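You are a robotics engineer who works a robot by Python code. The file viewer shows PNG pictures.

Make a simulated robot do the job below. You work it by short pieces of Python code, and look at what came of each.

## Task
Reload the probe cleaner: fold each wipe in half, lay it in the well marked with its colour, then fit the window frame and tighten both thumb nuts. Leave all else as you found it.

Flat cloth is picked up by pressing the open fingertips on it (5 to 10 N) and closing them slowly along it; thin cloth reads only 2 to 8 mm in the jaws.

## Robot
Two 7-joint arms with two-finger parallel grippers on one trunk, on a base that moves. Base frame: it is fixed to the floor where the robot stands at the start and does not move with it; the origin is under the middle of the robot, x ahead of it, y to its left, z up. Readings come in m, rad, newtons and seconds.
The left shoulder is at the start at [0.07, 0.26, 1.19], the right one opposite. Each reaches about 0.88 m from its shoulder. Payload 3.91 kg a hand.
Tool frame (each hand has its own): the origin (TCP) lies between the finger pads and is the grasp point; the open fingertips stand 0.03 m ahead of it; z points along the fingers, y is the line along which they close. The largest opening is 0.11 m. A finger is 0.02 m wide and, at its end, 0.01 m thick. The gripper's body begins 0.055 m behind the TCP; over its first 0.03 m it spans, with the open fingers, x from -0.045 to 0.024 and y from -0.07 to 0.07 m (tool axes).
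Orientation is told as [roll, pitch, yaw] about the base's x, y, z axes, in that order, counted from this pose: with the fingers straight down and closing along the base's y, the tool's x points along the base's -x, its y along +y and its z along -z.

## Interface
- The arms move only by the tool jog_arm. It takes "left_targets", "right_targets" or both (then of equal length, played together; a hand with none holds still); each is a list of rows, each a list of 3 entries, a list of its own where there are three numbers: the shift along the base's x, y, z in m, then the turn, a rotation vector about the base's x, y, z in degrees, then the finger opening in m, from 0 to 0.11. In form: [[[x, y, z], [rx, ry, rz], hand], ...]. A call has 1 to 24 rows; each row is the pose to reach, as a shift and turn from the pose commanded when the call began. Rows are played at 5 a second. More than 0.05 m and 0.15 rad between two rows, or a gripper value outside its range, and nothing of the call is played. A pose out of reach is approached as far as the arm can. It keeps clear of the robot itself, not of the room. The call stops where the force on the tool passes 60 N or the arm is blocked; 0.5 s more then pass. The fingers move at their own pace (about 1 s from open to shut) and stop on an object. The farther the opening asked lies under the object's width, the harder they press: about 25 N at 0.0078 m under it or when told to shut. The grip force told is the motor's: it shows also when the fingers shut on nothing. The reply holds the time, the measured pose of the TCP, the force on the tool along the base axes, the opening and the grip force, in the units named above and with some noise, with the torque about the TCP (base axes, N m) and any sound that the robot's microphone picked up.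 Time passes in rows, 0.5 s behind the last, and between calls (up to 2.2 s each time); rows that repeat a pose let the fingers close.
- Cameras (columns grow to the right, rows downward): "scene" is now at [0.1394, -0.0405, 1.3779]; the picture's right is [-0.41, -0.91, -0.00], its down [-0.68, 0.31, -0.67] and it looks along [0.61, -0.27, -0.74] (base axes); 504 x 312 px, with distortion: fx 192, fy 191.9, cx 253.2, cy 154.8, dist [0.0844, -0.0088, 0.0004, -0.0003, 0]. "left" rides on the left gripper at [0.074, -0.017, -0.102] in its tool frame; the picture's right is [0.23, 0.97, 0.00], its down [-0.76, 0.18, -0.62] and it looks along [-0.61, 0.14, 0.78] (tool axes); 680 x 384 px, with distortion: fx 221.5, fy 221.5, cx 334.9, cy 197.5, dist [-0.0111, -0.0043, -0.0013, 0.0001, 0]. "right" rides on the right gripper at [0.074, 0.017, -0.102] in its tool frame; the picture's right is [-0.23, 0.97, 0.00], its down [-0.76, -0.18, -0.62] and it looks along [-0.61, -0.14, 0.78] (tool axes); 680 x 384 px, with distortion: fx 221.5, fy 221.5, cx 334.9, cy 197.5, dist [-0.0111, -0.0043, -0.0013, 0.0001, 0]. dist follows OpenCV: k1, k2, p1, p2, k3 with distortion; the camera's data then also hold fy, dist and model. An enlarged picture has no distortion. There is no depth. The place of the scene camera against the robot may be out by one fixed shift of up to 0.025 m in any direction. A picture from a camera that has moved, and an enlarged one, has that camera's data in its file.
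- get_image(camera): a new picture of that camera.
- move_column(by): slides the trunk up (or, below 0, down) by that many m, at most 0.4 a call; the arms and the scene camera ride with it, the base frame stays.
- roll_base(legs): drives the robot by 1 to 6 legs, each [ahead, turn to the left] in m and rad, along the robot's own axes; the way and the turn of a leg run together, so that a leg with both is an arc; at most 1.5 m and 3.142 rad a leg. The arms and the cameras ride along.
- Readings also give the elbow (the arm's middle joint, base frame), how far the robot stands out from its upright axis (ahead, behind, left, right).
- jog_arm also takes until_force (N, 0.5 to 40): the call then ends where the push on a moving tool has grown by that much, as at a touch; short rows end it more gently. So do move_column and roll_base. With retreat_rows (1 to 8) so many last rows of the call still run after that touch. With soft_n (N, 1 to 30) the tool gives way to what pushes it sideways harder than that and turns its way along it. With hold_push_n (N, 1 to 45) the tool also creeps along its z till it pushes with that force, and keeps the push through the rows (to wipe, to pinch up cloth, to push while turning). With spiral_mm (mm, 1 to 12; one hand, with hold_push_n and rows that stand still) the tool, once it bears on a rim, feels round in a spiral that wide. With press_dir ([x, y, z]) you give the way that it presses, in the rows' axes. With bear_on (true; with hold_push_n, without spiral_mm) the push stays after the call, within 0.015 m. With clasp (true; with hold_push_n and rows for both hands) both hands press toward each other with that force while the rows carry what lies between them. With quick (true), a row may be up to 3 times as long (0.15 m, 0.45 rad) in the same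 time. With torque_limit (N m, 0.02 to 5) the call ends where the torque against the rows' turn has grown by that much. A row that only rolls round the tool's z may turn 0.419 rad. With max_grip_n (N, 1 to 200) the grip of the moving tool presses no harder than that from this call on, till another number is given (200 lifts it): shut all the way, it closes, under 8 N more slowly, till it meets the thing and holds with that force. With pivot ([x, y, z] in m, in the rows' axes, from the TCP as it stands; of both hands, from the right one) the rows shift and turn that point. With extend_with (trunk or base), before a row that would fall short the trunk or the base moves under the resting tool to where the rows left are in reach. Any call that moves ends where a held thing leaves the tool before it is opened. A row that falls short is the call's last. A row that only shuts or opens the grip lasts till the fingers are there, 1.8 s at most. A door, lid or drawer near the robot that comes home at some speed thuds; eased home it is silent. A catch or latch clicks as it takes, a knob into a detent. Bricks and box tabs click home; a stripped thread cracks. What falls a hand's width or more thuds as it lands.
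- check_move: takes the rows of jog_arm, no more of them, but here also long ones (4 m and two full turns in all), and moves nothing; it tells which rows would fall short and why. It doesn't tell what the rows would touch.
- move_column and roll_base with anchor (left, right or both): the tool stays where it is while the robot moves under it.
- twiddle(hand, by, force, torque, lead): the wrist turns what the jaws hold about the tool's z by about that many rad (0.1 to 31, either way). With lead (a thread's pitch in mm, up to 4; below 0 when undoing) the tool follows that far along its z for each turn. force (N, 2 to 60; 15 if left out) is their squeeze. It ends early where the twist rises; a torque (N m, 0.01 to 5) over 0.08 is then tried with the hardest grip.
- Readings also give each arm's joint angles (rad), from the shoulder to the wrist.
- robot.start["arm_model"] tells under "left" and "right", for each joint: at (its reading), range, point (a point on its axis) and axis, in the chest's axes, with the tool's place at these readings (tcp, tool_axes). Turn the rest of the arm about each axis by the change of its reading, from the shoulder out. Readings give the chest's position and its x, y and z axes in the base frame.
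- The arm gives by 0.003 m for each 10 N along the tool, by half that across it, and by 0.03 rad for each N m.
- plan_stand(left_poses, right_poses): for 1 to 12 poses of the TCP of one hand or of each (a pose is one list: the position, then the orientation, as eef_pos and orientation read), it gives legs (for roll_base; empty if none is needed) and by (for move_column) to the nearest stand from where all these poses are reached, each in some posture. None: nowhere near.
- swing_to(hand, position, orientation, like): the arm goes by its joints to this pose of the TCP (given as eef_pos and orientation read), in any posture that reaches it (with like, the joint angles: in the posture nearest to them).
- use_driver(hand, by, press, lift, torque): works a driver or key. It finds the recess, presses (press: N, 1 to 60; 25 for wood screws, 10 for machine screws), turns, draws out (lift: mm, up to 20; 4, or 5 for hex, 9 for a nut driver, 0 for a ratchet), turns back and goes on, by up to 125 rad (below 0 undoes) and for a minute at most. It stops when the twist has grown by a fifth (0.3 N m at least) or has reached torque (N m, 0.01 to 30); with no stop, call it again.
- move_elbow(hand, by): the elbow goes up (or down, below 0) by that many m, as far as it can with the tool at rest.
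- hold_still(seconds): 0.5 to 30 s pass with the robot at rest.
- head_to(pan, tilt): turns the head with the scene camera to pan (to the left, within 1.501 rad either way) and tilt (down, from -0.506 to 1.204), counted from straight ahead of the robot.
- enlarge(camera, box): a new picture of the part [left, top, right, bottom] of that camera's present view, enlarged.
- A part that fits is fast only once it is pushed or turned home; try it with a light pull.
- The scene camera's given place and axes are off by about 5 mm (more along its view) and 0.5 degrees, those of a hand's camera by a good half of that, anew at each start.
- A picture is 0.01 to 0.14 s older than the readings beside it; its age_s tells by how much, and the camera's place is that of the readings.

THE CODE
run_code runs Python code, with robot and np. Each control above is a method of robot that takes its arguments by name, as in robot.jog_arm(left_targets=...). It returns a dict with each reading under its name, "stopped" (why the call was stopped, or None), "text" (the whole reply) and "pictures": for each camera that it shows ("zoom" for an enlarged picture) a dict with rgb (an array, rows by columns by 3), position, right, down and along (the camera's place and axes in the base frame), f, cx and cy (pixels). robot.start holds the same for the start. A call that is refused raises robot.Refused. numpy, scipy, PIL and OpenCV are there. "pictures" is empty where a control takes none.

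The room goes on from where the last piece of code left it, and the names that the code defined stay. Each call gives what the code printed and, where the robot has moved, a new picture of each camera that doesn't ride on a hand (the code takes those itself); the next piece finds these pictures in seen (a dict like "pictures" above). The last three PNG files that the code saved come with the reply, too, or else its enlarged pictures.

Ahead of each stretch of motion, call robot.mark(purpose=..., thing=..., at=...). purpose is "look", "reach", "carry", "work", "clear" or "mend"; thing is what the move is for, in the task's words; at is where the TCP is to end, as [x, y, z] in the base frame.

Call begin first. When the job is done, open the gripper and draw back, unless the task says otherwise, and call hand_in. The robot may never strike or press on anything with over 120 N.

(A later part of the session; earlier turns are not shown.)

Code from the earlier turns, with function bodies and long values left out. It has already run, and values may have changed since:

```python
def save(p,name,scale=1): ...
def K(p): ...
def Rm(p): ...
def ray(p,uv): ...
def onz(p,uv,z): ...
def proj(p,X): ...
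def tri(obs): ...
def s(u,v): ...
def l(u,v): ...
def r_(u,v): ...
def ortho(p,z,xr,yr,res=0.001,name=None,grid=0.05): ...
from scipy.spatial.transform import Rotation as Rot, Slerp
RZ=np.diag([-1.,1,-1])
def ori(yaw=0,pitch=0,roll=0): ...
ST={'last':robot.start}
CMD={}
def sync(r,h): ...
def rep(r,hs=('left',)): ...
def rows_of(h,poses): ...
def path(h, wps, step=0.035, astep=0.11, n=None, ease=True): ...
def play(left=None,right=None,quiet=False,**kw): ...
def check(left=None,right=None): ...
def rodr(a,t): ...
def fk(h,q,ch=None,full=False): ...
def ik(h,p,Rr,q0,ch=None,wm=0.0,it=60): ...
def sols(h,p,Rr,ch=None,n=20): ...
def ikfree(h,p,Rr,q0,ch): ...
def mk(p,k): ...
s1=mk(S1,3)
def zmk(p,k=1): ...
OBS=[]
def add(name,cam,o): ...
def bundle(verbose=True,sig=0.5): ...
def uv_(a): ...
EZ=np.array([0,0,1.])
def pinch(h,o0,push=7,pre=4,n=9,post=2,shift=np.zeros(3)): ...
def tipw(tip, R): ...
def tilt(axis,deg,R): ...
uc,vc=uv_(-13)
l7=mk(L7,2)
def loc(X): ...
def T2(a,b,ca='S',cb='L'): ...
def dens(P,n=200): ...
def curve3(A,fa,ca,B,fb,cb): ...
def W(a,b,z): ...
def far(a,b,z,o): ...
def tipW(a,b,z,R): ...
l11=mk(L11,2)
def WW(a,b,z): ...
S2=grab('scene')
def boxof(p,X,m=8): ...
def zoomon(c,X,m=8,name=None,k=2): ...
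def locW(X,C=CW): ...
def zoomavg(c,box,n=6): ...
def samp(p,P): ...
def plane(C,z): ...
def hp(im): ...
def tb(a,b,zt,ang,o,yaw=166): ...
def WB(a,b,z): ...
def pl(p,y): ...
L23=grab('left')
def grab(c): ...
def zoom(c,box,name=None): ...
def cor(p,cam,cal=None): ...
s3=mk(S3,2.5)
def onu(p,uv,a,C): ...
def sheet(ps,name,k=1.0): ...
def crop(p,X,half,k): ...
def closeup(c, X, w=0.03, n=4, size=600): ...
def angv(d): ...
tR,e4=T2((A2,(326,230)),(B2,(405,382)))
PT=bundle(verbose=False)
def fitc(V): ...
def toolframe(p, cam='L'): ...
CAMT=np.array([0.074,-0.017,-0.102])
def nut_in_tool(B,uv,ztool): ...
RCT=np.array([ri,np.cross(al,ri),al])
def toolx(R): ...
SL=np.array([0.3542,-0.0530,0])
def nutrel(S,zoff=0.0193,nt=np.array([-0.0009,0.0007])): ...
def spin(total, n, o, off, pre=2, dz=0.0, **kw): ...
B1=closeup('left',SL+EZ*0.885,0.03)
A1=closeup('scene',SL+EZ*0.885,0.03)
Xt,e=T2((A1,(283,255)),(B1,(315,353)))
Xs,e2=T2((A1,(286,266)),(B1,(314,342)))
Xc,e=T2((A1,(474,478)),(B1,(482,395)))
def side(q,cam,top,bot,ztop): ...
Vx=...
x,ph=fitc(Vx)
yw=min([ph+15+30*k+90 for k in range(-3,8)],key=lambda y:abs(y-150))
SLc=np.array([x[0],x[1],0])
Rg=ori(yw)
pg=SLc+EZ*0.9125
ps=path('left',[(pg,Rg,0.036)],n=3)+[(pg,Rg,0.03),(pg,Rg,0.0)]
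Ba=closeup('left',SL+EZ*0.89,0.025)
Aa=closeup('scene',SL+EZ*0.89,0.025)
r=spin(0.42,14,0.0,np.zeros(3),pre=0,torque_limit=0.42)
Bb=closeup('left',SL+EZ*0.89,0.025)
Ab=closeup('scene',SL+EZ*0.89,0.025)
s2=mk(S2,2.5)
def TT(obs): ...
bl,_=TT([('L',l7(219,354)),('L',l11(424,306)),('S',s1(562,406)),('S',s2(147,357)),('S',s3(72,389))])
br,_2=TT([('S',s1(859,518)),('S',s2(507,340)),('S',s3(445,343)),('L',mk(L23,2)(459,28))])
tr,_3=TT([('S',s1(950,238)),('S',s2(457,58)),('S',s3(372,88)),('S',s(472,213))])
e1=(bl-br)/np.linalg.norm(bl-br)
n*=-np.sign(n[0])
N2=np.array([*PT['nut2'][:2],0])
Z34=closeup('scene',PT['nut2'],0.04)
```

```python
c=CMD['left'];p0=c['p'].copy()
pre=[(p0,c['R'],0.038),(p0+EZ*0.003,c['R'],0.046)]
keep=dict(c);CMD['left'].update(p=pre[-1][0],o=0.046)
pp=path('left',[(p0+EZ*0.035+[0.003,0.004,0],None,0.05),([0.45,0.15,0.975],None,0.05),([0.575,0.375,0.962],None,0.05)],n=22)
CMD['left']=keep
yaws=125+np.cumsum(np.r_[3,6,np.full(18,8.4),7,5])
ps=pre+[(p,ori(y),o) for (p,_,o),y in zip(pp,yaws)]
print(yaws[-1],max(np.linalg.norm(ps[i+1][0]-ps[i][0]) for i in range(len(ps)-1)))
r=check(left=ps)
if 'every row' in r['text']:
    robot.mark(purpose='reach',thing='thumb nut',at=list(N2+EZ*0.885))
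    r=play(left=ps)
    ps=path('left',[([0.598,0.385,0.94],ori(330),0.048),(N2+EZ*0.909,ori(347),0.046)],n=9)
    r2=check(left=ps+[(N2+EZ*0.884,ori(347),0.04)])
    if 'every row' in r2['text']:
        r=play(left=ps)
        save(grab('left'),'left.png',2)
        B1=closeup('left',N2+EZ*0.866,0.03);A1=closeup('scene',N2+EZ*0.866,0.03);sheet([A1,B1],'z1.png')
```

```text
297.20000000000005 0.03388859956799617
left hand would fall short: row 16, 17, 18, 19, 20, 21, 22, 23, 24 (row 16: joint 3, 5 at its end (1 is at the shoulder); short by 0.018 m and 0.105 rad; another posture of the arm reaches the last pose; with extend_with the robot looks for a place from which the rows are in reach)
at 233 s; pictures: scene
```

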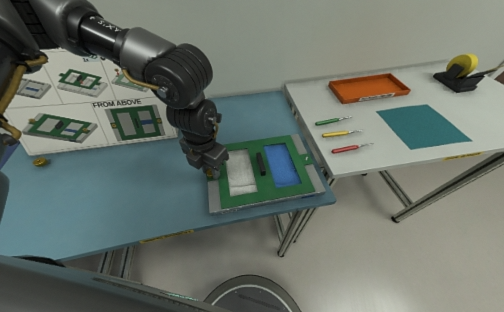

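```python
CHW=np.array(ST['last']['chest position']);hd=-0.6705;Rz=Rot.from_euler('z',-hd)
def track(ps,dz=0,q0=None,verbose=False):
    q=np.array(ST['last']['left_joint angles']) if q0 is None else q0;worst=9;we=0
    for p,R,o in ps:
        pl_=Rz.apply(np.array(p)-[CHW[0],CHW[1],0]);q,e,mg=ik('left',pl_,Rz*R,q,np.array([0,0,CHW[2]+dz]),wm=0.5,it=25)
        worst=min(worst,mg);we=max(we,e)
        if verbose: print(np.round(p,3),q.round(2),round(e,4),round(mg,2))
    return round(worst,2),round(we,4),q.round(2)
def mkpath(zt,zend):
    keep=dict(CMD['left']);CMD['left'].update(p=pre[-1][0],o=0.046)
    pp=path('left',[(p0+EZ*0.022+[0.002,0.003,0],None,0.05),([0.45,0.15,zt],None,0.05),([0.565,0.37,zend],None,0.05)],n=22)
    CMD['left']=keep
    return pre+[(p,ori(y),o) for (p,_,o),y in zip(pp,yaws)]
tail=[(np.array([0.59,0.38,0.92]),ori(322),0.048),(N2+EZ*0.909,ori(347),0.046),(N2+EZ*0.884,ori(347),0.046)]
for zt,ze in [(0.975,0.96),(0.94,0.925),(0.925,0.915)]:
    for dz in [0,0.05,0.1,0.15]:
        print(zt,dz,track(mkpath(zt,ze)+tail,dz))
r=check(left=mkpath(0.93,0.915))
```

```text
0.975 0 (np.float64(0.0), np.float64(0.1363), array([-0.5 ,  1.91, -0.23,  1.46, -0.85,  0.37,  2.09]))
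0.975 0.05 (np.float64(0.0), np.float64(0.0438), array([-0.76,  1.86, -0.05,  1.41, -0.77,  0.33,  2.1 ]))
0.975 0.1 (np.float64(0.07), np.float64(0.0), array([ 0.9 ,  1.44, -1.33,  1.22, -1.14,  0.06,  1.8 ]))
0.975 0.15 (np.float64(0.25), np.float64(0.0), array([ 0.89,  1.36, -1.47,  1.13, -1.  ,  0.11,  1.8 ]))
0.94 0 (np.float64(0.0), np.float64(0.0645), array([-0.5 ,  1.9 , -0.23,  1.46, -0.85,  0.37,  2.09]))
0.94 0.05 (np.float64(0.03), np.float64(0.0), array([ 0.82,  1.48, -1.07,  1.27, -1.32,  0.02,  1.79]))
0.94 0.1 (np.float64(0.21), np.float64(0.0), array([ 1.01,  1.44, -1.47,  1.23, -1.12,  0.08,  1.82]))
0.94 0.15 (np.float64(0.34), np.float64(0.0), array([ 0.89,  1.36, -1.47,  1.13, -1.  ,  0.11,  1.8 ]))
0.925 0 (np.float64(0.0), np.float64(0.0393), array([-0.5 ,  1.9 , -0.22,  1.46, -0.85,  0.36,  2.09]))
0.925 0.05 (np.float64(0.06), np.float64(0.0), array([ 0.87,  1.49, -1.13,  1.28, -1.31,  0.02,  1.79]))
0.925 0.1 (np.float64(0.26), np.float64(0.0), array([ 1.02,  1.44, -1.48,  1.23, -1.12,  0.08,  1.82]))
0.925 0.15 (np.float64(0.37), np.float64(0.0), array([ 0.88,  1.36, -1.46,  1.12, -1.  ,  0.11,  1.8 ]))
left hand would fall short: row 17, 18, 19, 20, 21, 22, 23, 24 (row 17: joint 3, 5 at its end (1 is at the shoulder); short by 0.005 m and 0.017 rad; another posture of the arm reaches the last pose; with extend_with the robot looks for a place from which the rows are in reach)
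at 233 s; pictures: scene
```

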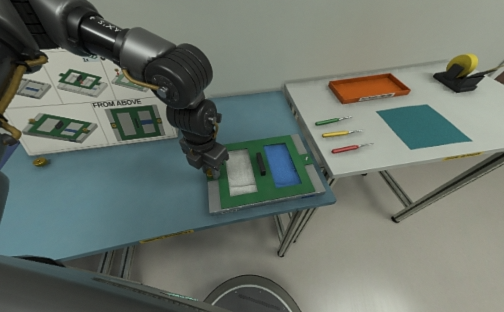

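```python
SR=np.array([0.2903,-0.3354,0])
def lin(a,b,y0,y1,n): return [(np.array(a)+(np.array(b)-np.array(a))*i/n,ori(y0+(y1-y0)*i/n),0.04) for i in range(1,n+1)]
go=lin(p0+EZ*0.12,[0.45,0.15,0.97],125,215,10)+lin([0.45,0.15,0.97],[0.57,0.375,0.94],215,310,10)+tail
back=lin(N2+EZ*0.884,[0.57,0.36,0.93],347,340,4)+lin([0.57,0.36,0.93],[0.45,0.05,0.965],340,305,10)+lin([0.45,0.05,0.965],SR+EZ*0.95,305,265,12)+lin(SR+EZ*0.95,SR+EZ*0.912,265,265,2)
w=track(go,0.12);print(w);w2=track(back,0.12,w[2]);print(w2)
if w[0]>0.1 and w2[0]>0.08:
    robot.mark(purpose='clear',thing='thumb nut',at=list(p0+EZ*0.12))
    r=play(left=[(p0,CMD['left']['R'],0.04),(p0+EZ*0.002,CMD['left']['R'],0.048)])
    r=robot.move_column(by=0.12);ST['last']=r;sync(r,'left');rep(r);CHW=np.array(r['chest position']);print(CHW)
    p1=CMD['left']['p'].copy()
    pp=path('left',[([0.45,0.15,0.985],None,0.05),([0.572,0.375,0.942],None,0.05)],n=24)
    yaws=125+np.cumsum(np.r_[4,7,np.full(20,8.4),7,5])
    ps=[(p,ori(y),o) for (p,_,o),y in zip(pp,yaws)]
    r=check(left=ps)
```

```text
(np.float64(0.18), np.float64(0.0), array([ 0.99,  1.41, -1.51,  1.19, -1.06,  0.1 ,  1.82]))
(np.float64(0.16), np.float64(0.0), array([ 1.51, -0.24, -2.05,  1.08, -1.13,  0.16,  1.95]))
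t 234.2 stopped: None
left p [0.3525, -0.0537, 0.9136] rpy [  0.2   0.2 124.8] F [-0.2, 0.2, 0.4] M [0.04, 0.01, -0.03] open 0.0476 grip 0.1 q [1.806, 0.545, -1.967, 2.283, -1.232, -0.024, -0.169]
left joints allow a turn about the tool's z of: [2.793, -3.142]
t 236.3 stopped: None
left p [0.3536, -0.0537, 1.0316] rpy [  0.2   0.1 124.8] F [-0.3, -0.3, 0.6] M [0.03, -0.02, 0.01] open 0.0476 grip 0.0 q [1.806, 0.543, -1.972, 2.281, -1.227, -0.026, -0.171]
[-0.0924  0.0321  1.3108]
left hand would fall short: row 23, 24 (row 23: joint 7 at its end (1 is at the shoulder); short by 0.005 m and 1.868 rad; another posture of the arm reaches the last pose; with extend_with the robot looks for a place from which the rows are in reach)
at 236 s; pictures: scene
```

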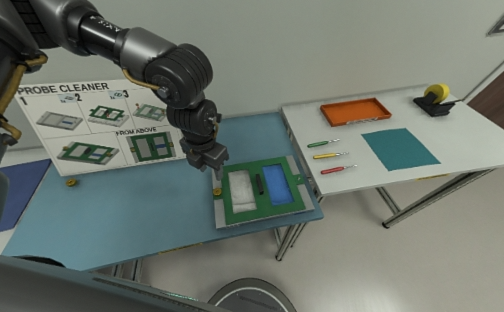

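```python
def rows_of(h,poses):
    c=CMD[h];out=[];prev=np.zeros(3)
    for p,R,o in poses:
        rv=(R*c['R'].inv()).as_rotvec();a=np.linalg.norm(rv)
        if a>1e-6:
            alt=rv*(a-2*np.pi)/a
            if np.linalg.norm(alt-prev)<np.linalg.norm(rv-prev): rv=alt
        prev=rv;out.append([list(map(float,np.array(p)-c['p'])),list(map(float,np.degrees(rv))),float(o)])
    return out
r=check(left=ps)
if 'every row' in r['text']:
    robot.mark(purpose='reach',thing='thumb nut',at=list(N2+EZ*0.885))
    r=play(left=ps)
    ps=path('left',[([0.598,0.384,0.928],ori(336),0.048),(N2+EZ*0.908,ori(347),0.046)],n=7)
    r2=check(left=ps+[(N2+EZ*0.884,ori(347),0.04)])
    if 'every row' in r2['text']:
        r=play(left=ps)
        save(grab('left'),'left.png',2)
        B1=closeup('left',N2+EZ*0.866,0.03);A1=closeup('scene',N2+EZ*0.866,0.03);sheet([A1,B1],'z1.png')
```

```text
every row is in reach
t 241.6 stopped: None
left p [0.5733, 0.3755, 0.9446] rpy [ -0.5  -0.1 -43.7] F [-0.4, -0.3, -0.4] M [0.03, -0.01, 0.02] open 0.0497 grip 0.1 q [1.677, 1.58, -2.068, 1.525, -1.18, 0.024, 1.426]
left joints allow a turn about the tool's z of: [4.363, -1.571]
every row is in reach
t 243.5 stopped: None
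left p [0.6153, 0.3846, 0.9102] rpy [ -0.3   0.1 -12.9] F [-0.1, -0.4, -1.0] M [-0.03, 0.0, -0.02] open 0.0469 grip 0.1 q [1.52, 1.433, -2.094, 1.26, -1.018, 0.166, 1.89]
left joints allow a turn about the tool's z of: [4.887, -1.047]
at 244 s; pictures: scene, left.png, z1.png
```

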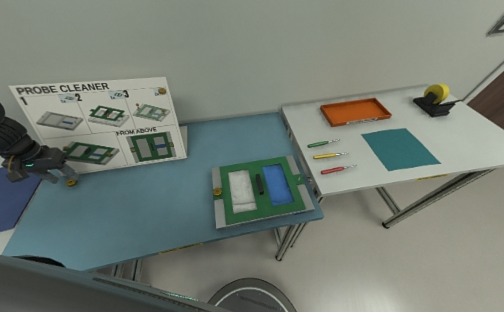

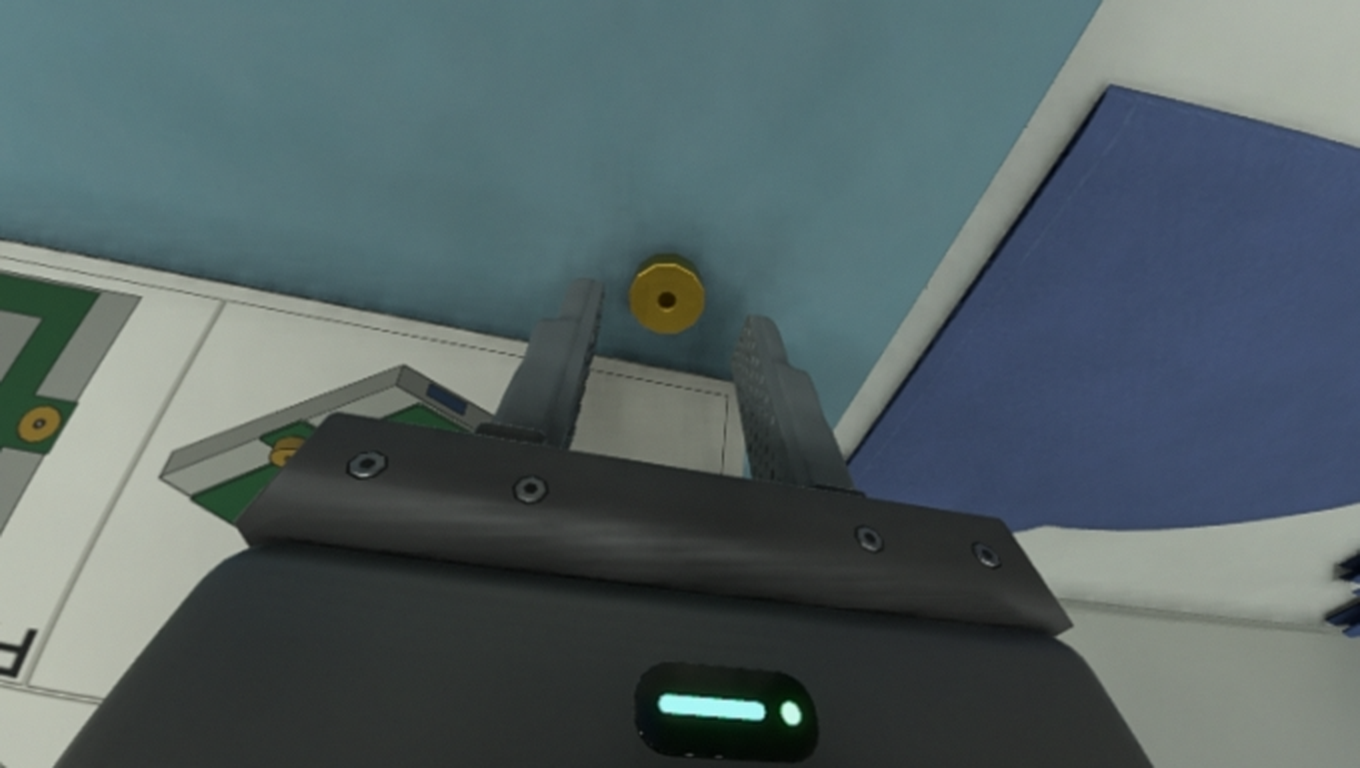

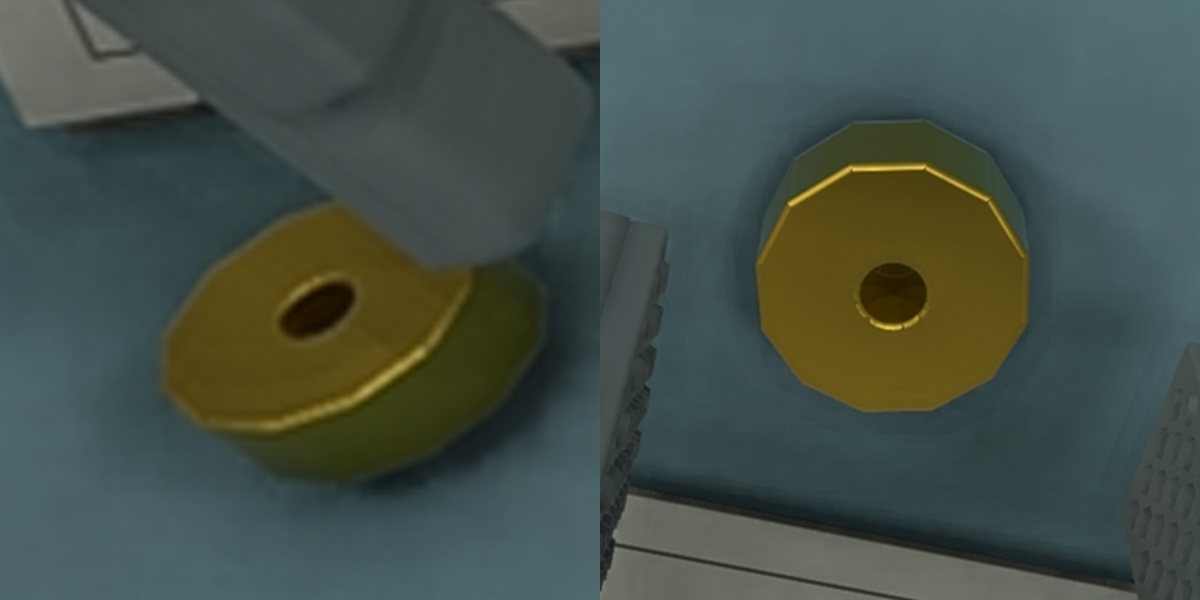

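```python
Vx=onz(cor(B1,'L'),[(252,165),(326,163),(391,198),(428,256),(428,321),(394,378),(333,410),(264,412),(200,381),(162,327),(156,262),(190,202)],0.8660)
x,ph=fitc(Vx);print(x,ph,T2((A1,(317,310)),(B1,(293,294))))
yw=min([ph+15+30*k+90 for k in range(0,14)],key=lambda y:abs(y-342));print(yw)
N2=np.array([x[0],x[1],0]);Rn=ori(yw)
robot.mark(purpose='reach',thing='thumb nut',at=list(N2+EZ*0.8848))
ps=path('left',[(N2+EZ*0.895,Rn,0.042),(N2+EZ*0.8848,Rn,0.038)],n=7)
ps+=[(N2+EZ*0.8848,Rn,0.03),(N2+EZ*0.8848,Rn,0.018)]
r=play(left=ps)
B1=closeup('left',N2+EZ*0.866,0.03);sheet([B1],'z1.png')
```

```text
[0.6145 0.3851 0.0139] -13.052521891794974 (array([0.615 , 0.3851, 0.8644]), np.float64(0.00030339418644768836))
331.947478108205
t 246.2 stopped: None
left p [0.615, 0.3849, 0.8863] rpy [ -0.5  -0.2 -28.2] F [-0.3, -0.2, 0.4] M [0.0, -0.03, -0.01] open 0.0264 grip 22.0 q [1.445, 1.403, -2.119, 1.234, -0.916, 0.194, 1.649]
left joints allow a turn about the tool's z of: [4.712, -1.396]
at 246 s; pictures: scene, z1.png
```

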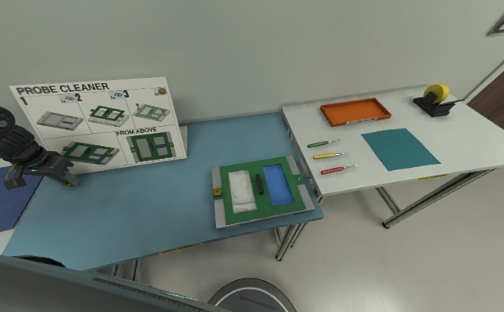

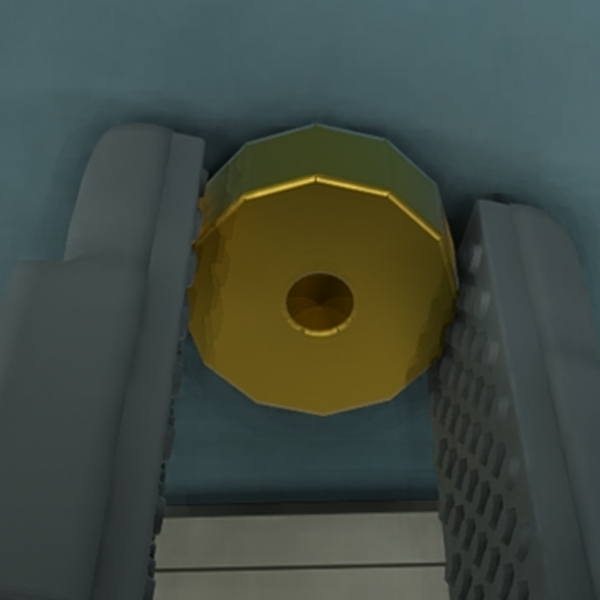

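```python
zo=r['left_eef_pos'][2]-0.866;nt=nut_in_tool(B1,(320,303),zo);print(nt)
Rs=ori(285);NX=nt[0]
tg=SR-toolx(Rs)*NX
ps=path('left',[(N2+[-0.012,-0.002,0.91],ori(331),0.018),([0.56,0.32,0.94],ori(326),0.018),([0.46,0.06,0.97],ori(310),0.018),(tg+[0.025,0.06,0.962],ori(289),0.018),(tg+EZ*0.945,Rs,0.018)],n=24)
print(max(np.linalg.norm(ps[i+1][0]-ps[i][0]) for i in range(len(ps)-1)))
r=check(left=ps)
if 'every row' in r['text']:
    robot.mark(purpose='carry',thing='thumb nut',at=list(tg+EZ*0.933))
    r=play(left=ps)
    r=play(left=path('left',[(tg+EZ*0.9335,Rs,0.018)],n=4))
    B1=closeup('left',SR+EZ*0.9,0.03);A1=closeup('scene',SR+EZ*0.9,0.03);sheet([A1,B1],'z1.png')
    for q,c_ in[(A1,'S'),(B1,'L')]: print(proj(cor(q,c_),[SR+EZ*0.892,SR+EZ*0.877,SR+EZ*(r['left_eef_pos'][2]-zo)]))
    print(nutrel(SR,zo,nt[:2]))
```

```text
[0.0001 0.0005 0.0203]
0.04119906033835415
every row is in reach
t 251.5 stopped: None
left p [0.2884, -0.3356, 0.9463] rpy [  0.    0.1 -75.1] F [1.0, 0.1, -1.0] M [0.02, 0.02, 0.02] open 0.0264 grip 21.4 q [1.534, -0.213, -1.941, 1.115, -1.229, 0.126, 2.288]
left joints allow a turn about the tool's z of: [5.76, -0.873]
t 252.8 stopped: None
left p [0.2904, -0.3349, 0.9361] rpy [  0.    0.1 -75.1] F [-0.3, -0.3, 0.0] M [0.02, 0.0, -0.03] open 0.0264 grip 22.0 q [1.515, -0.213, -1.951, 1.098, -1.216, 0.119, 2.276]
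left joints allow a turn about the tool's z of: [5.76, -0.873]
[[284.3824 342.3108]
 [255.8607 419.5808]
 [331.7128 214.0848]]
[[300.8088 262.3783]
 [302.1681 199.1431]
 [298.1953 383.9513]]
[0.0004 0.0008 0.9158]
at 253 s; pictures: scene, z1.png
```

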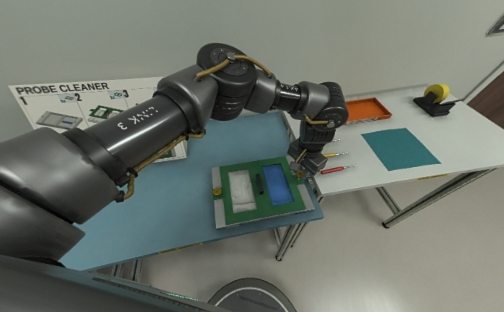

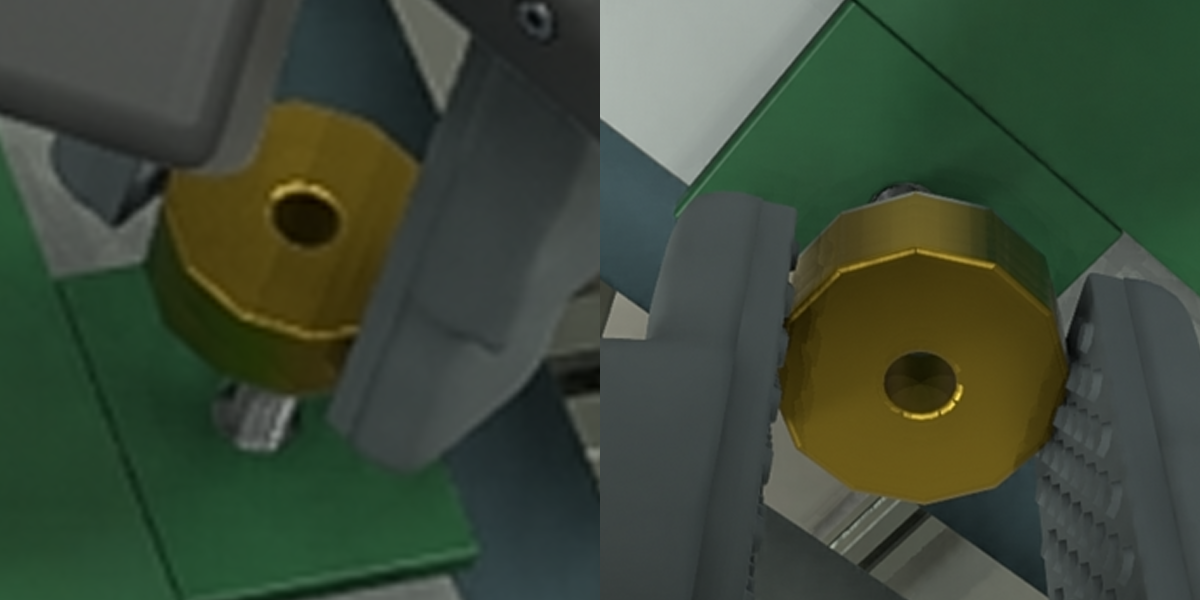

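```python
Xn,e=T2((A1,(305,215)),(B1,(321,385)));Xc,e2=T2((A1,(55,280)),(B1,(523,232)));print(Xn,e,Xc,e2)
oa=[o for o in OBS if o[0]=='sR'][-2:]
Xo,e=T2((oa[0][2],(39,173)),(oa[1][2],(322,40)));print('old corner rel stud',(Xo-tR)@uc,(Xo-tR)@vc,Xo[2],e)
Sb=onz(cor(A1,'S'),(262,424),Xc[2])[0];Hb=onz(cor(A1,'S'),(257,415),Xc[2])[0]
print('stud foot',Sb,'hole',Hb,'from corner',Xc-(Xo-tR))
print('nut - stud(corner)',((Xn-Xc+Xo-tR)@uc,(Xn-Xc+Xo-tR)@vc),'nut - stud(foot)',((Xn-Sb)@uc,(Xn-Sb)@vc))
Rtool=Rm(B1).T@RCT;print('TCP by camera',np.array(B1['position'])-Rtool@CAMT,CMD['left']['p'])
```

```text
[ 0.293  -0.3354  0.9126] 0.0007317074171267501 [ 0.3185 -0.3311  0.8654] 0.00023339158654043192
old corner rel stud 0.020238292208918467 0.014262369083130414 0.8779915122602443 0.0008613627369689939
stud foot [ 0.2946 -0.3415  0.8654] hole [ 0.2958 -0.3416  0.8654] from corner [ 0.2956 -0.3405  0.8797]
nut - stud(corner) (np.float64(-0.003651021510565519), np.float64(0.004350005705278954)) nut - stud(foot) (np.float64(-0.0029395519781433887), np.float64(0.005514355326634196))
TCP by camera [ 0.2918 -0.3351  0.9354] [ 0.2903 -0.3355  0.9335]
at 253 s; pictures: none, as the robot has not moved
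```

```python
zn=0.9354-zo;zt_=0.8775
rel=Xo-tR
for q,c_,hn,cn in[(A1,'S',(305,215),(55,280)),(B1,'L',(321,385),(523,232))]:
    q=cor(q,c_);Xn=onz(q,hn,zn)[0];St=onz(q,cn,zt_)[0]-rel
    print(c_,Xn,St,'nut-stud u,v',(Xn-St)@uc,(Xn-St)@vc)
print('foot',onz(cor(A1,'S'),(262,420),zt_),'near corner L',onz(cor(B1,'L'),(258,3),zt_)[0]-(rel-uc*0.039))
```

```text
S [ 0.2916 -0.3333  0.9151] [ 0.29   -0.3344  0.8918] nut-stud u,v 0.0012661551710489145 0.0015184153521076965
L [ 0.2924 -0.3349  0.9151] [ 0.2911 -0.3362  0.8918] nut-stud u,v 0.0010295399550990729 0.0015865981755137908
foot [[ 0.2898 -0.3356  0.8775]] near corner L [ 0.2912 -0.3364  0.8918]
at 253 s; pictures: none, as the robot has not moved
```

```python
c=CMD['left'];b=c['p']-uc*0.0005-vc*0.0012
robot.mark(purpose='carry',thing='thumb nut',at=list(b-EZ*0.015))
r=play(left=[(b-EZ*d,c['R'],0.018) for d in [0.001,0.002,0.003,0.0035]])
B1=closeup('left',SR+EZ*0.9,0.03);sheet([B1],'z1.png')
Rtool=Rm(B1).T@RCT;T_=np.array(B1['position'])-Rtool@CAMT
Sg=np.array([0.2911,-0.3362,0])
print(T_,proj(cor(B1,'L'),[Sg+[rel[0],rel[1],zt_],Sg+EZ*(T_[2]-zo)]))
```

```text
t 253.6 stopped: None
left p [0.2894, -0.3349, 0.9318] rpy [  0.    0.1 -75.1] F [-0.6, 0.2, -0.2] M [0.05, -0.02, -0.01] open 0.0264 grip 22.1 q [1.508, -0.222, -1.955, 1.086, -1.215, 0.119, 2.272]
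left joints allow a turn about the tool's z of: [5.585, -0.873]
[ 0.2891 -0.3351  0.9316] [[520.8836 229.6173]
 [303.2109 370.4012]]
at 254 s; pictures: scene, z1.png
```

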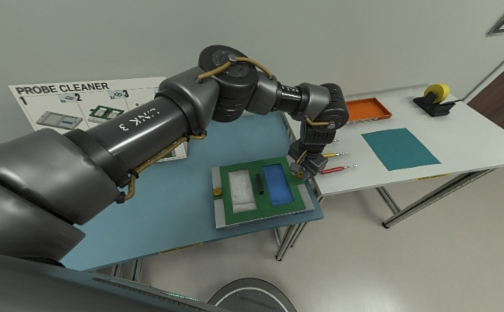

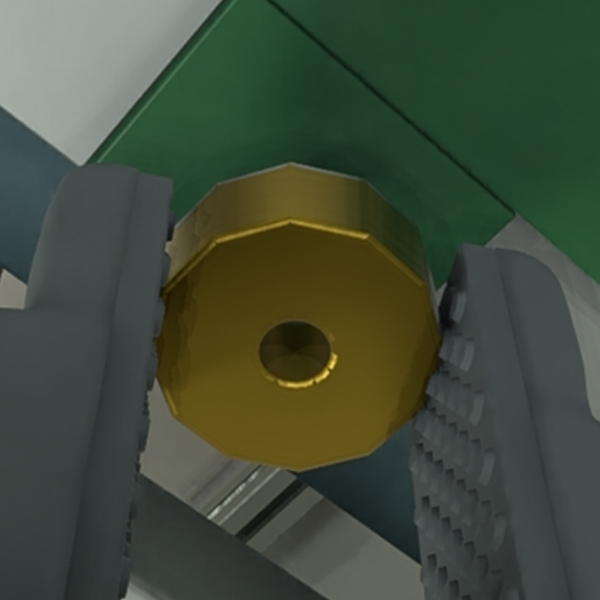

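```python
c=CMD['left'];b=c['p']+vc*0.0003
ps=[(b-EZ*d,c['R'],0.018) for d in [0.001,0.002,0.003,0.004,0.005,0.007,0.009,0.011,0.012,0.013,0.014,0.015,0.016]]
r=play(left=ps,until_force=4)
print(nutrel(SR,zo,nt[:2]))
B1=closeup('left',SR+EZ*0.89,0.03);A1=closeup('scene',SR+EZ*0.89,0.03);sheet([A1,B1],'z1.png')
```

```text
t 255.6 stopped: stopped in row 7 (left hand): the force on the tool changed by as much as was asked; the commanded pose now lies on the row's line, as far along as the tool got
left p [0.2898, -0.3352, 0.928] rpy [  0.    0.1 -75.1] F [1.0, -0.6, 0.0] M [-0.04, 0.01, 0.01] open 0.0264 grip 21.9 q [1.51, -0.223, -1.981, 1.089, -1.19, 0.131, 2.281]
left joints allow a turn about the tool's z of: [5.585, -0.873] | stopped in row 7 (left hand): the force on the tool changed by as much as was asked; the commanded pose now lies on the row's line, as far along as the tool got
[-0.0001  0.0004  0.9077]
at 256 s; pictures: scene, z1.png
```

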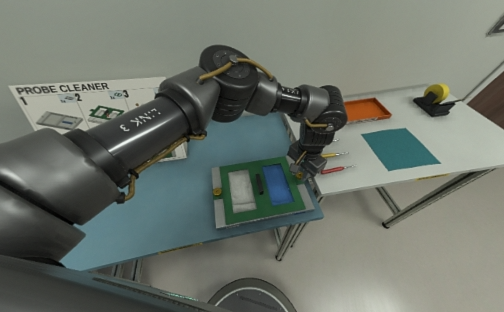

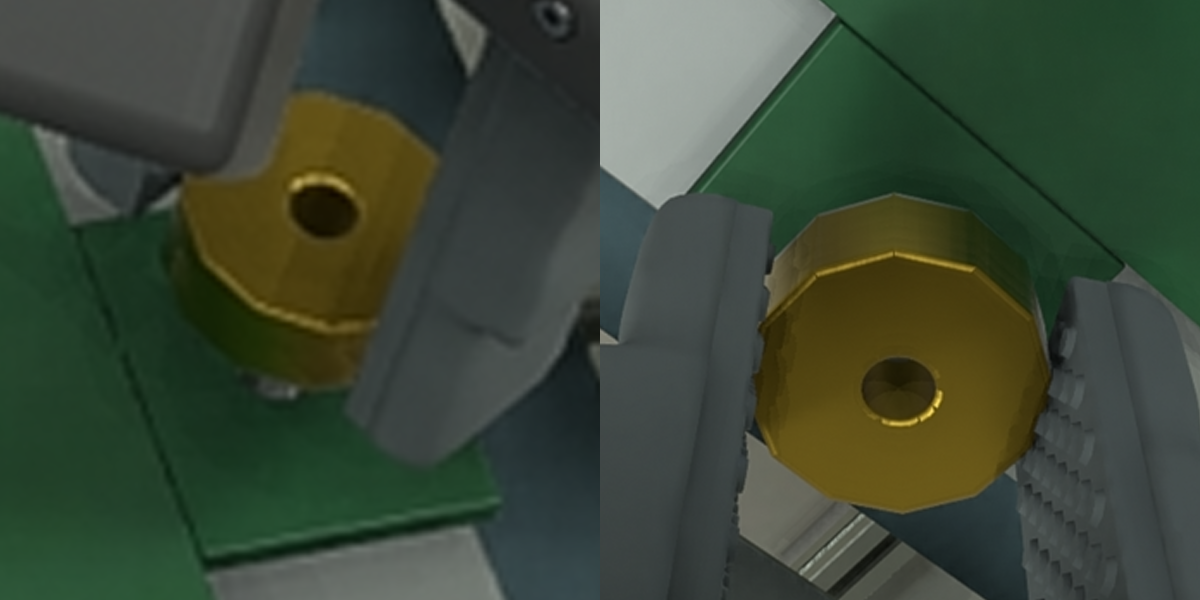

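```python
Rtool=Rm(B1).T@RCT;T_=np.array(B1['position'])-Rtool@CAMT;print(T_)
for q,c_,hn,cn in[(A1,'S',(325,209),(76,229)),(B1,'L',(299,391),(524,264))]:
    q=cor(q,c_);Xn=onz(q,hn,T_[2]-zo)[0];St=onz(q,cn,zt_)[0]-rel
    print(c_,Xn,St,'nut-stud u,v',(Xn-St)@uc,(Xn-St)@vc)
print(nut_in_tool(B1,(299,391),zo))
```

```text
[ 0.2893 -0.3348  0.9288]
S [ 0.2899 -0.3338  0.9085] [ 0.2896 -0.3347  0.8918] nut-stud u,v 9.300144602038039e-05 0.00100024602342771
L [ 0.2898 -0.3347  0.9085] [ 0.2896 -0.3355  0.8918] nut-stud u,v 2.1015552833728256e-05 0.0008521169000659655
[-0.      0.0006  0.0203]
at 256 s; pictures: none, as the robot has not moved
```

```python
c=CMD['left'];b=c['p']-vc*0.0011+uc*0.0001
ps=[(c['p']-vc*0.0006+EZ*0.0004,c['R'],0.018),(b+EZ*0.0004,c['R'],0.018)]+[(b-EZ*d,c['R'],0.018) for d in [0.0,0.001,0.002,0.004,0.006,0.008,0.009,0.010,0.011,0.012,0.013]]
r=play(left=ps,until_force=5)
print(nutrel(SR,zo,nt[:2]))
B1=closeup('left',SR+EZ*0.89,0.03);A1=closeup('scene',SR+EZ*0.89,0.03);sheet([A1,B1],'z1.png')
```

```text
t 258.2 stopped: stopped in row 10 (left hand): the force on the tool changed by as much as was asked; the commanded pose now lies on the row's line, as far along as the tool got
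left p [0.2906, -0.3369, 0.9173] rpy [  0.    0.1 -75.1] F [1.1, 0.2, -1.0] M [0.02, 0.01, -0.01] open 0.0264 grip 21.7 q [1.491, -0.236, -1.993, 1.059, -1.18, 0.127, 2.267]
left joints allow a turn about the tool's z of: [5.585, -0.873] | stopped in row 10 (left hand): the force on the tool changed by as much as was asked; the commanded pose now lies on the row's line, as far along as the tool got
[ 0.001  -0.0011  0.897 ]
at 258 s; pictures: scene, z1.png
```

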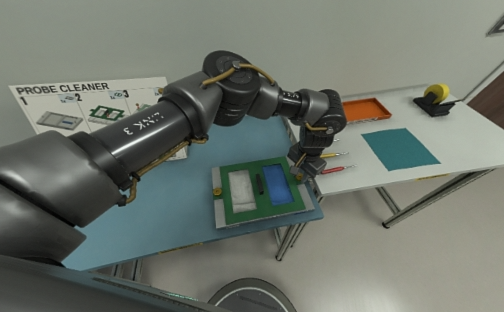

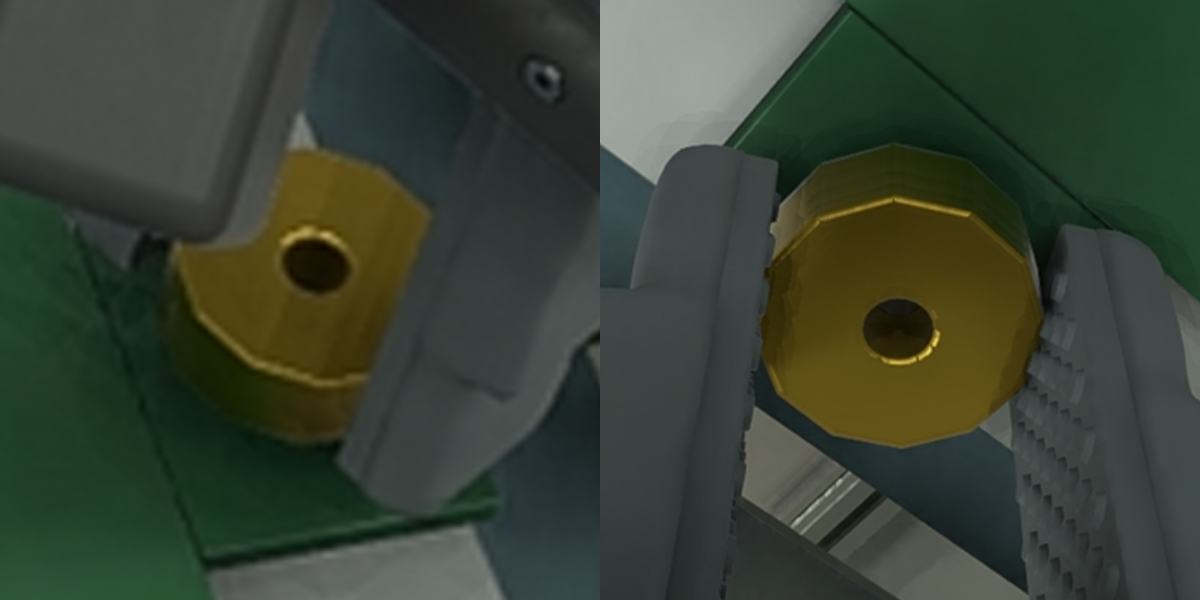

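```python
robot.mark(purpose='work',thing='thumb nut',at=list(SR+EZ*0.914))
r=spin(5.0,14,0.018,np.zeros(3),pre=2,hold_push_n=4,torque_limit=0.25)
print(nutrel(SR,zo,nt[:2]))
B1=closeup('left',SR+EZ*0.89,0.03);A1=closeup('scene',SR+EZ*0.89,0.03);sheet([A1,B1],'z1.png')
```

```text
t 261.9 stopped: None
left p [0.2888, -0.3373, 0.9177] rpy [ 0.   0.1 -1.8] F [-0.1, -1.3, 3.3] M [0.02, 0.02, 0.01] open 0.0264 grip 22.0 q [1.74, -0.393, -2.581, 1.237, -0.545, 0.445, -2.274]
left joints allow a turn about the tool's z of: [0.698, -5.934]
[-0.0012 -0.0017  0.8974]
at 262 s; pictures: scene, z1.png
```

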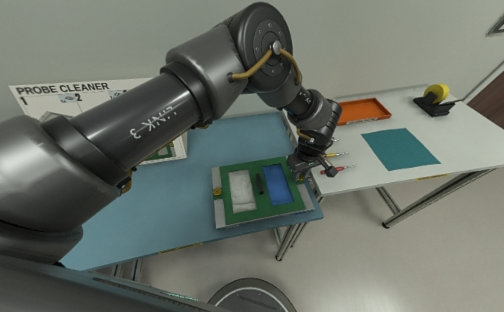

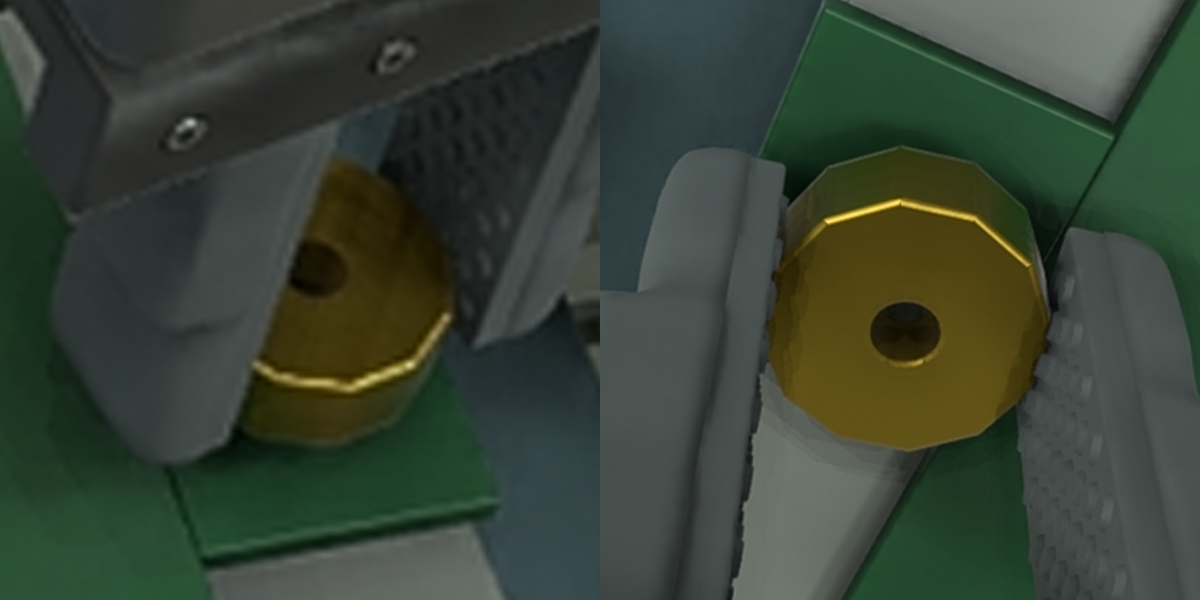

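```python
robot.mark(purpose='work',thing='thumb nut',at=list(SR+EZ*0.912))
c=CMD['left']
rows=[[[0,0,0.0004],[0,0,0],0.037]]+[[[0.0008*i/9,0.0005*i/9,0.0006],[0,0,20.0*i],0.037] for i in range(1,10)]
r=robot.jog_arm(left_targets=rows);ST['last']=r;sync(r,'left');CMD['left']['o']=0.037;rep(r)
r=robot.twiddle(hand='left',by=31,force=15,torque=0.5,lead=1.0);ST['last']=r;sync(r,'left');CMD['left']['o']=r['left_opening'];rep(r)
B1=closeup('left',SR+EZ*0.885,0.03);A1=closeup('scene',SR+EZ*0.885,0.03);sheet([A1,B1],'z1.png')
```

```text
t 265.0 stopped: None
left p [0.29, -0.3366, 0.9163] rpy [  0.1   0.2 178.6] F [-0.6, -0.4, -0.3] M [0.02, 0.0, -0.02] open 0.0367 grip 0.2 q [1.443, -0.216, -1.885, 1.031, -1.26, 0.037, 0.349]
left joints allow a turn about the tool's z of: [3.84, -2.793]
t 323.6 stopped: it turns too hard, or the strokes slip, at about 0.31 N m
left p [0.2894, -0.3383, 0.9117] rpy [ -0.1   0.3 105. ] F [1.3, 0.2, 0.0] M [-0.04, 0.0, 0.01] open 0.0414 grip 0.0 q [1.417, -0.222, -1.857, 1.002, -1.276, 0.002, -0.965]
fingers rolled: 22.777 | strokes: 11 | stopped: it turns too hard, or the strokes slip, at about 0.31 N m
at 324 s; pictures: scene, z1.png
```

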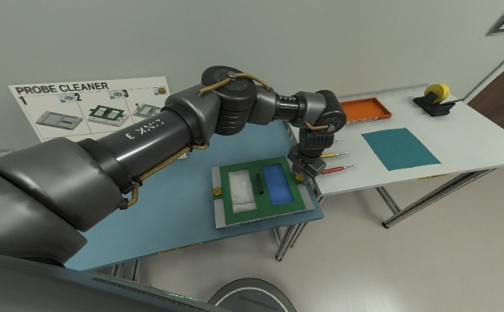

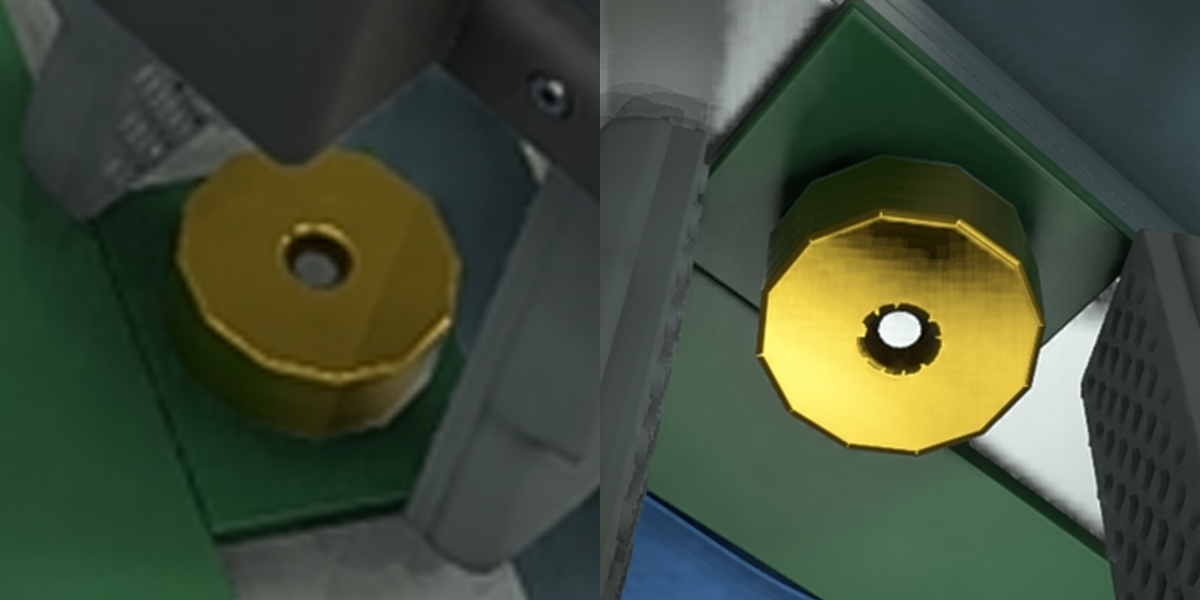

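```python
Xt,e=T2((A1,(319,257)),(B1,(299,339)));Xs,e2=T2((A1,(316,267)),(B1,(299,328)));Xc,e3=T2((A1,(213,532)),(B1,(523,563)));print('nut top',Xt,e,'stud tip',Xs,e2)
Vx=onz(cor(B1,'L'),[(281,211),(359,219),(419,262),(444,326),(429,388),(382,436),(317,455),(247,447),(188,411),(157,355),(164,293),(210,240)],Xt[2])
x,ph=fitc(Vx);print(x,ph)
yw=min([ph+15+30*k+90 for k in range(-3,8)],key=lambda y:abs(y-118));print(yw)
pg=np.array([x[0],x[1],0.9122]);Rg=ori(yw)
robot.mark(purpose='work',thing='thumb nut',at=list(pg))
ps=path('left',[(pg,Rg,0.036)],n=4)+[(pg,Rg,0.03),(pg,Rg,0.0)]
r=play(left=ps)
Ba=closeup('left',SR+EZ*0.89,0.025);Aa=closeup('scene',SR+EZ*0.89,0.025)
r=spin(0.42,14,0.0,np.zeros(3),pre=0,torque_limit=0.42)
Bb=closeup('left',SR+EZ*0.89,0.025);Ab=closeup('scene',SR+EZ*0.89,0.025)
sheet([Aa,Ab],'z1.png');sheet([Ba,Bb],'z2.png')
```

```text
nut top [ 0.2904 -0.3358  0.8929] 0.00011880895857180177 stud tip [ 0.2905 -0.3358  0.891 ] 0.00015104267761278657
[ 0.2903 -0.3356  0.0138] 5.4124451951551045
110.4124451951551
t 325.5 stopped: None
left p [0.2874, -0.3351, 0.9123] rpy [ -0.2  -0.1 110.8] F [-2.3, -0.2, -0.4] M [-0.08, 0.07, 0.06] open 0.0263 grip 24.9 q [1.436, -0.218, -1.894, 1.033, -1.251, 0.03, -0.833]
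left joints allow a turn about the tool's z of: [2.618, -4.014]
t 329.4 stopped: None
left p [0.2897, -0.3356, 0.9125] rpy [ 0.1  0.1 86.7] F [-3.0, -0.7, -0.5] M [-0.02, 0.04, 0.08] open 0.0267 grip 24.8 q [1.475, -0.225, -1.976, 1.059, -1.187, 0.101, -1.203]
left joints allow a turn about the tool's z of: [2.094, -4.363]
at 329 s; pictures: scene, z1.png, z2.png
```

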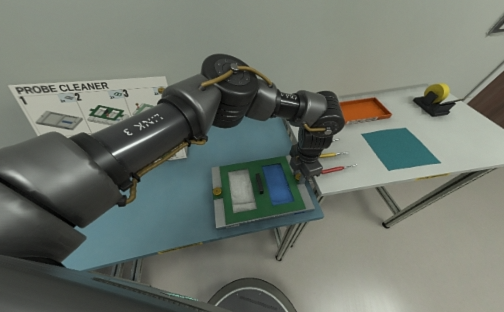

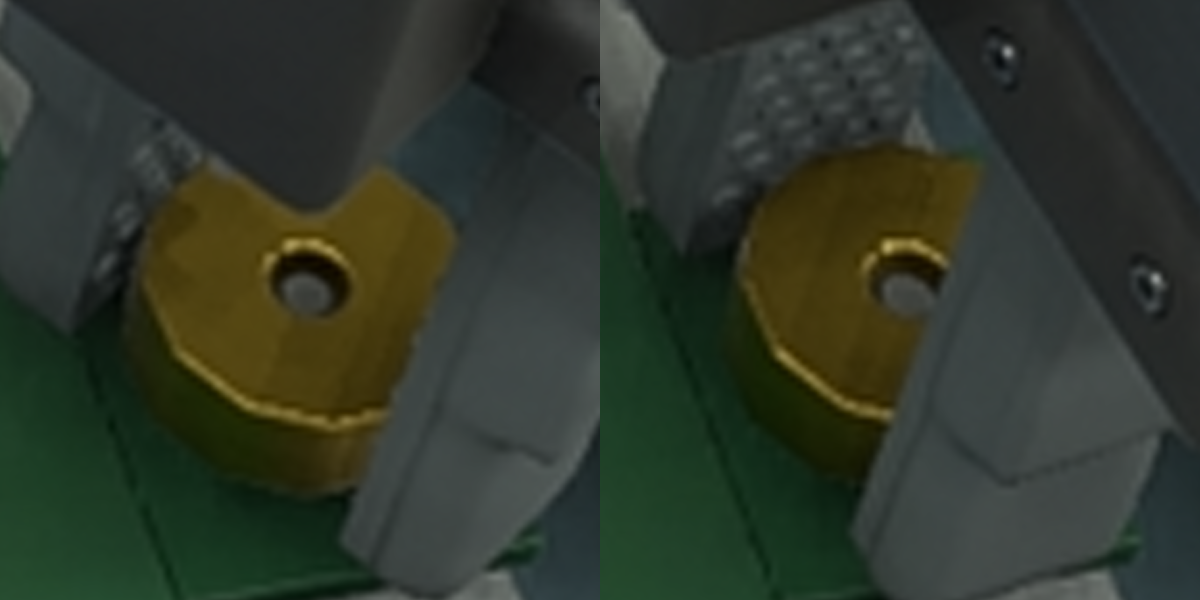

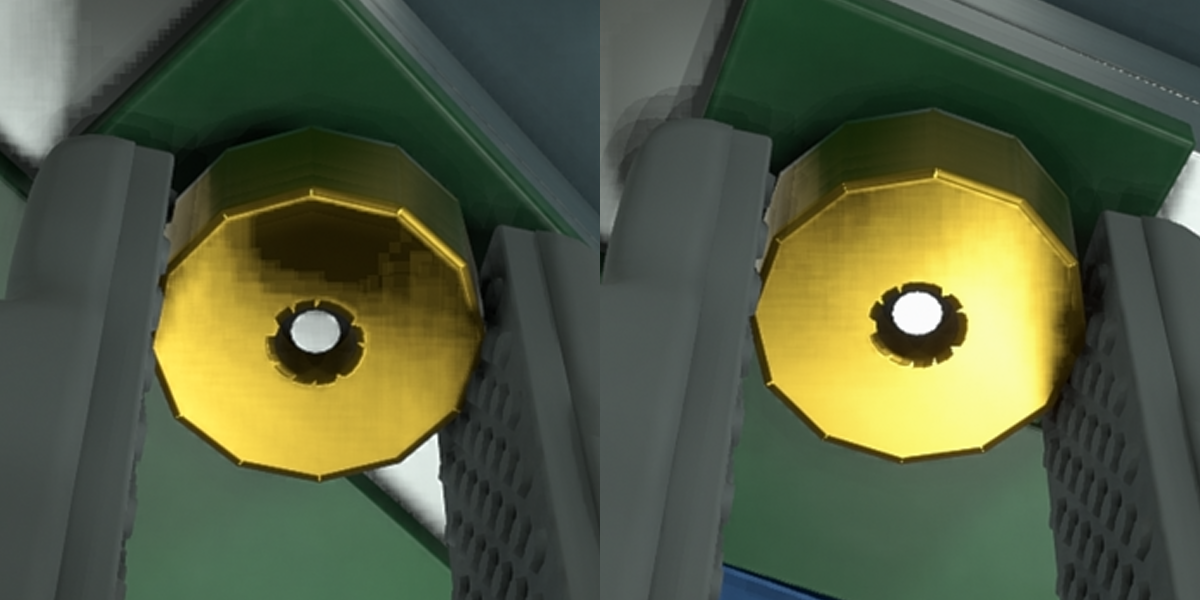

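```python
c=CMD['left'];p0=c['p'].copy()
pre=[(p0,c['R'],0.038),(p0+EZ*0.004,c['R'],0.048)]
keep=dict(c);CMD['left'].update(p=pre[-1][0],o=0.048)
pp=path('left',[(p0+EZ*0.05,None,0.065),([0.33,-0.27,1.06],None,0.1),([0.37,-0.17,1.11],None,0.11)],step=0.028)
CMD['left']=keep;ps=pre+pp
r=check(left=ps)
if 'every row' in r['text']:
    robot.mark(purpose='clear',thing='thumb nut',at=list(ps[-1][0]))
    r=play(left=ps)
    save(grab('left'),'left.png',2)
    ZC5=zoomon('scene',[PT['cl_fl'],PT['cl_fr'],PT['cl_nl'],PT['cl_nr']],m=5,name='z1.png',k=2.5)
    save(grab('scene'),'scene.png',2.5)
```

```text
every row is in reach
t 333.2 stopped: None
left p [0.3695, -0.1687, 1.1114] rpy [-0.2  0.  86.6] F [-0.1, -0.1, 0.2] M [0.04, 0.02, -0.02] open 0.1089 grip 0.1 q [1.981, 0.307, -1.953, 1.906, -1.206, 0.286, -0.955]
left joints allow a turn about the tool's z of: [2.094, -4.014]
at 333 s; pictures: scene, left.png, z1.png, scene.png
```

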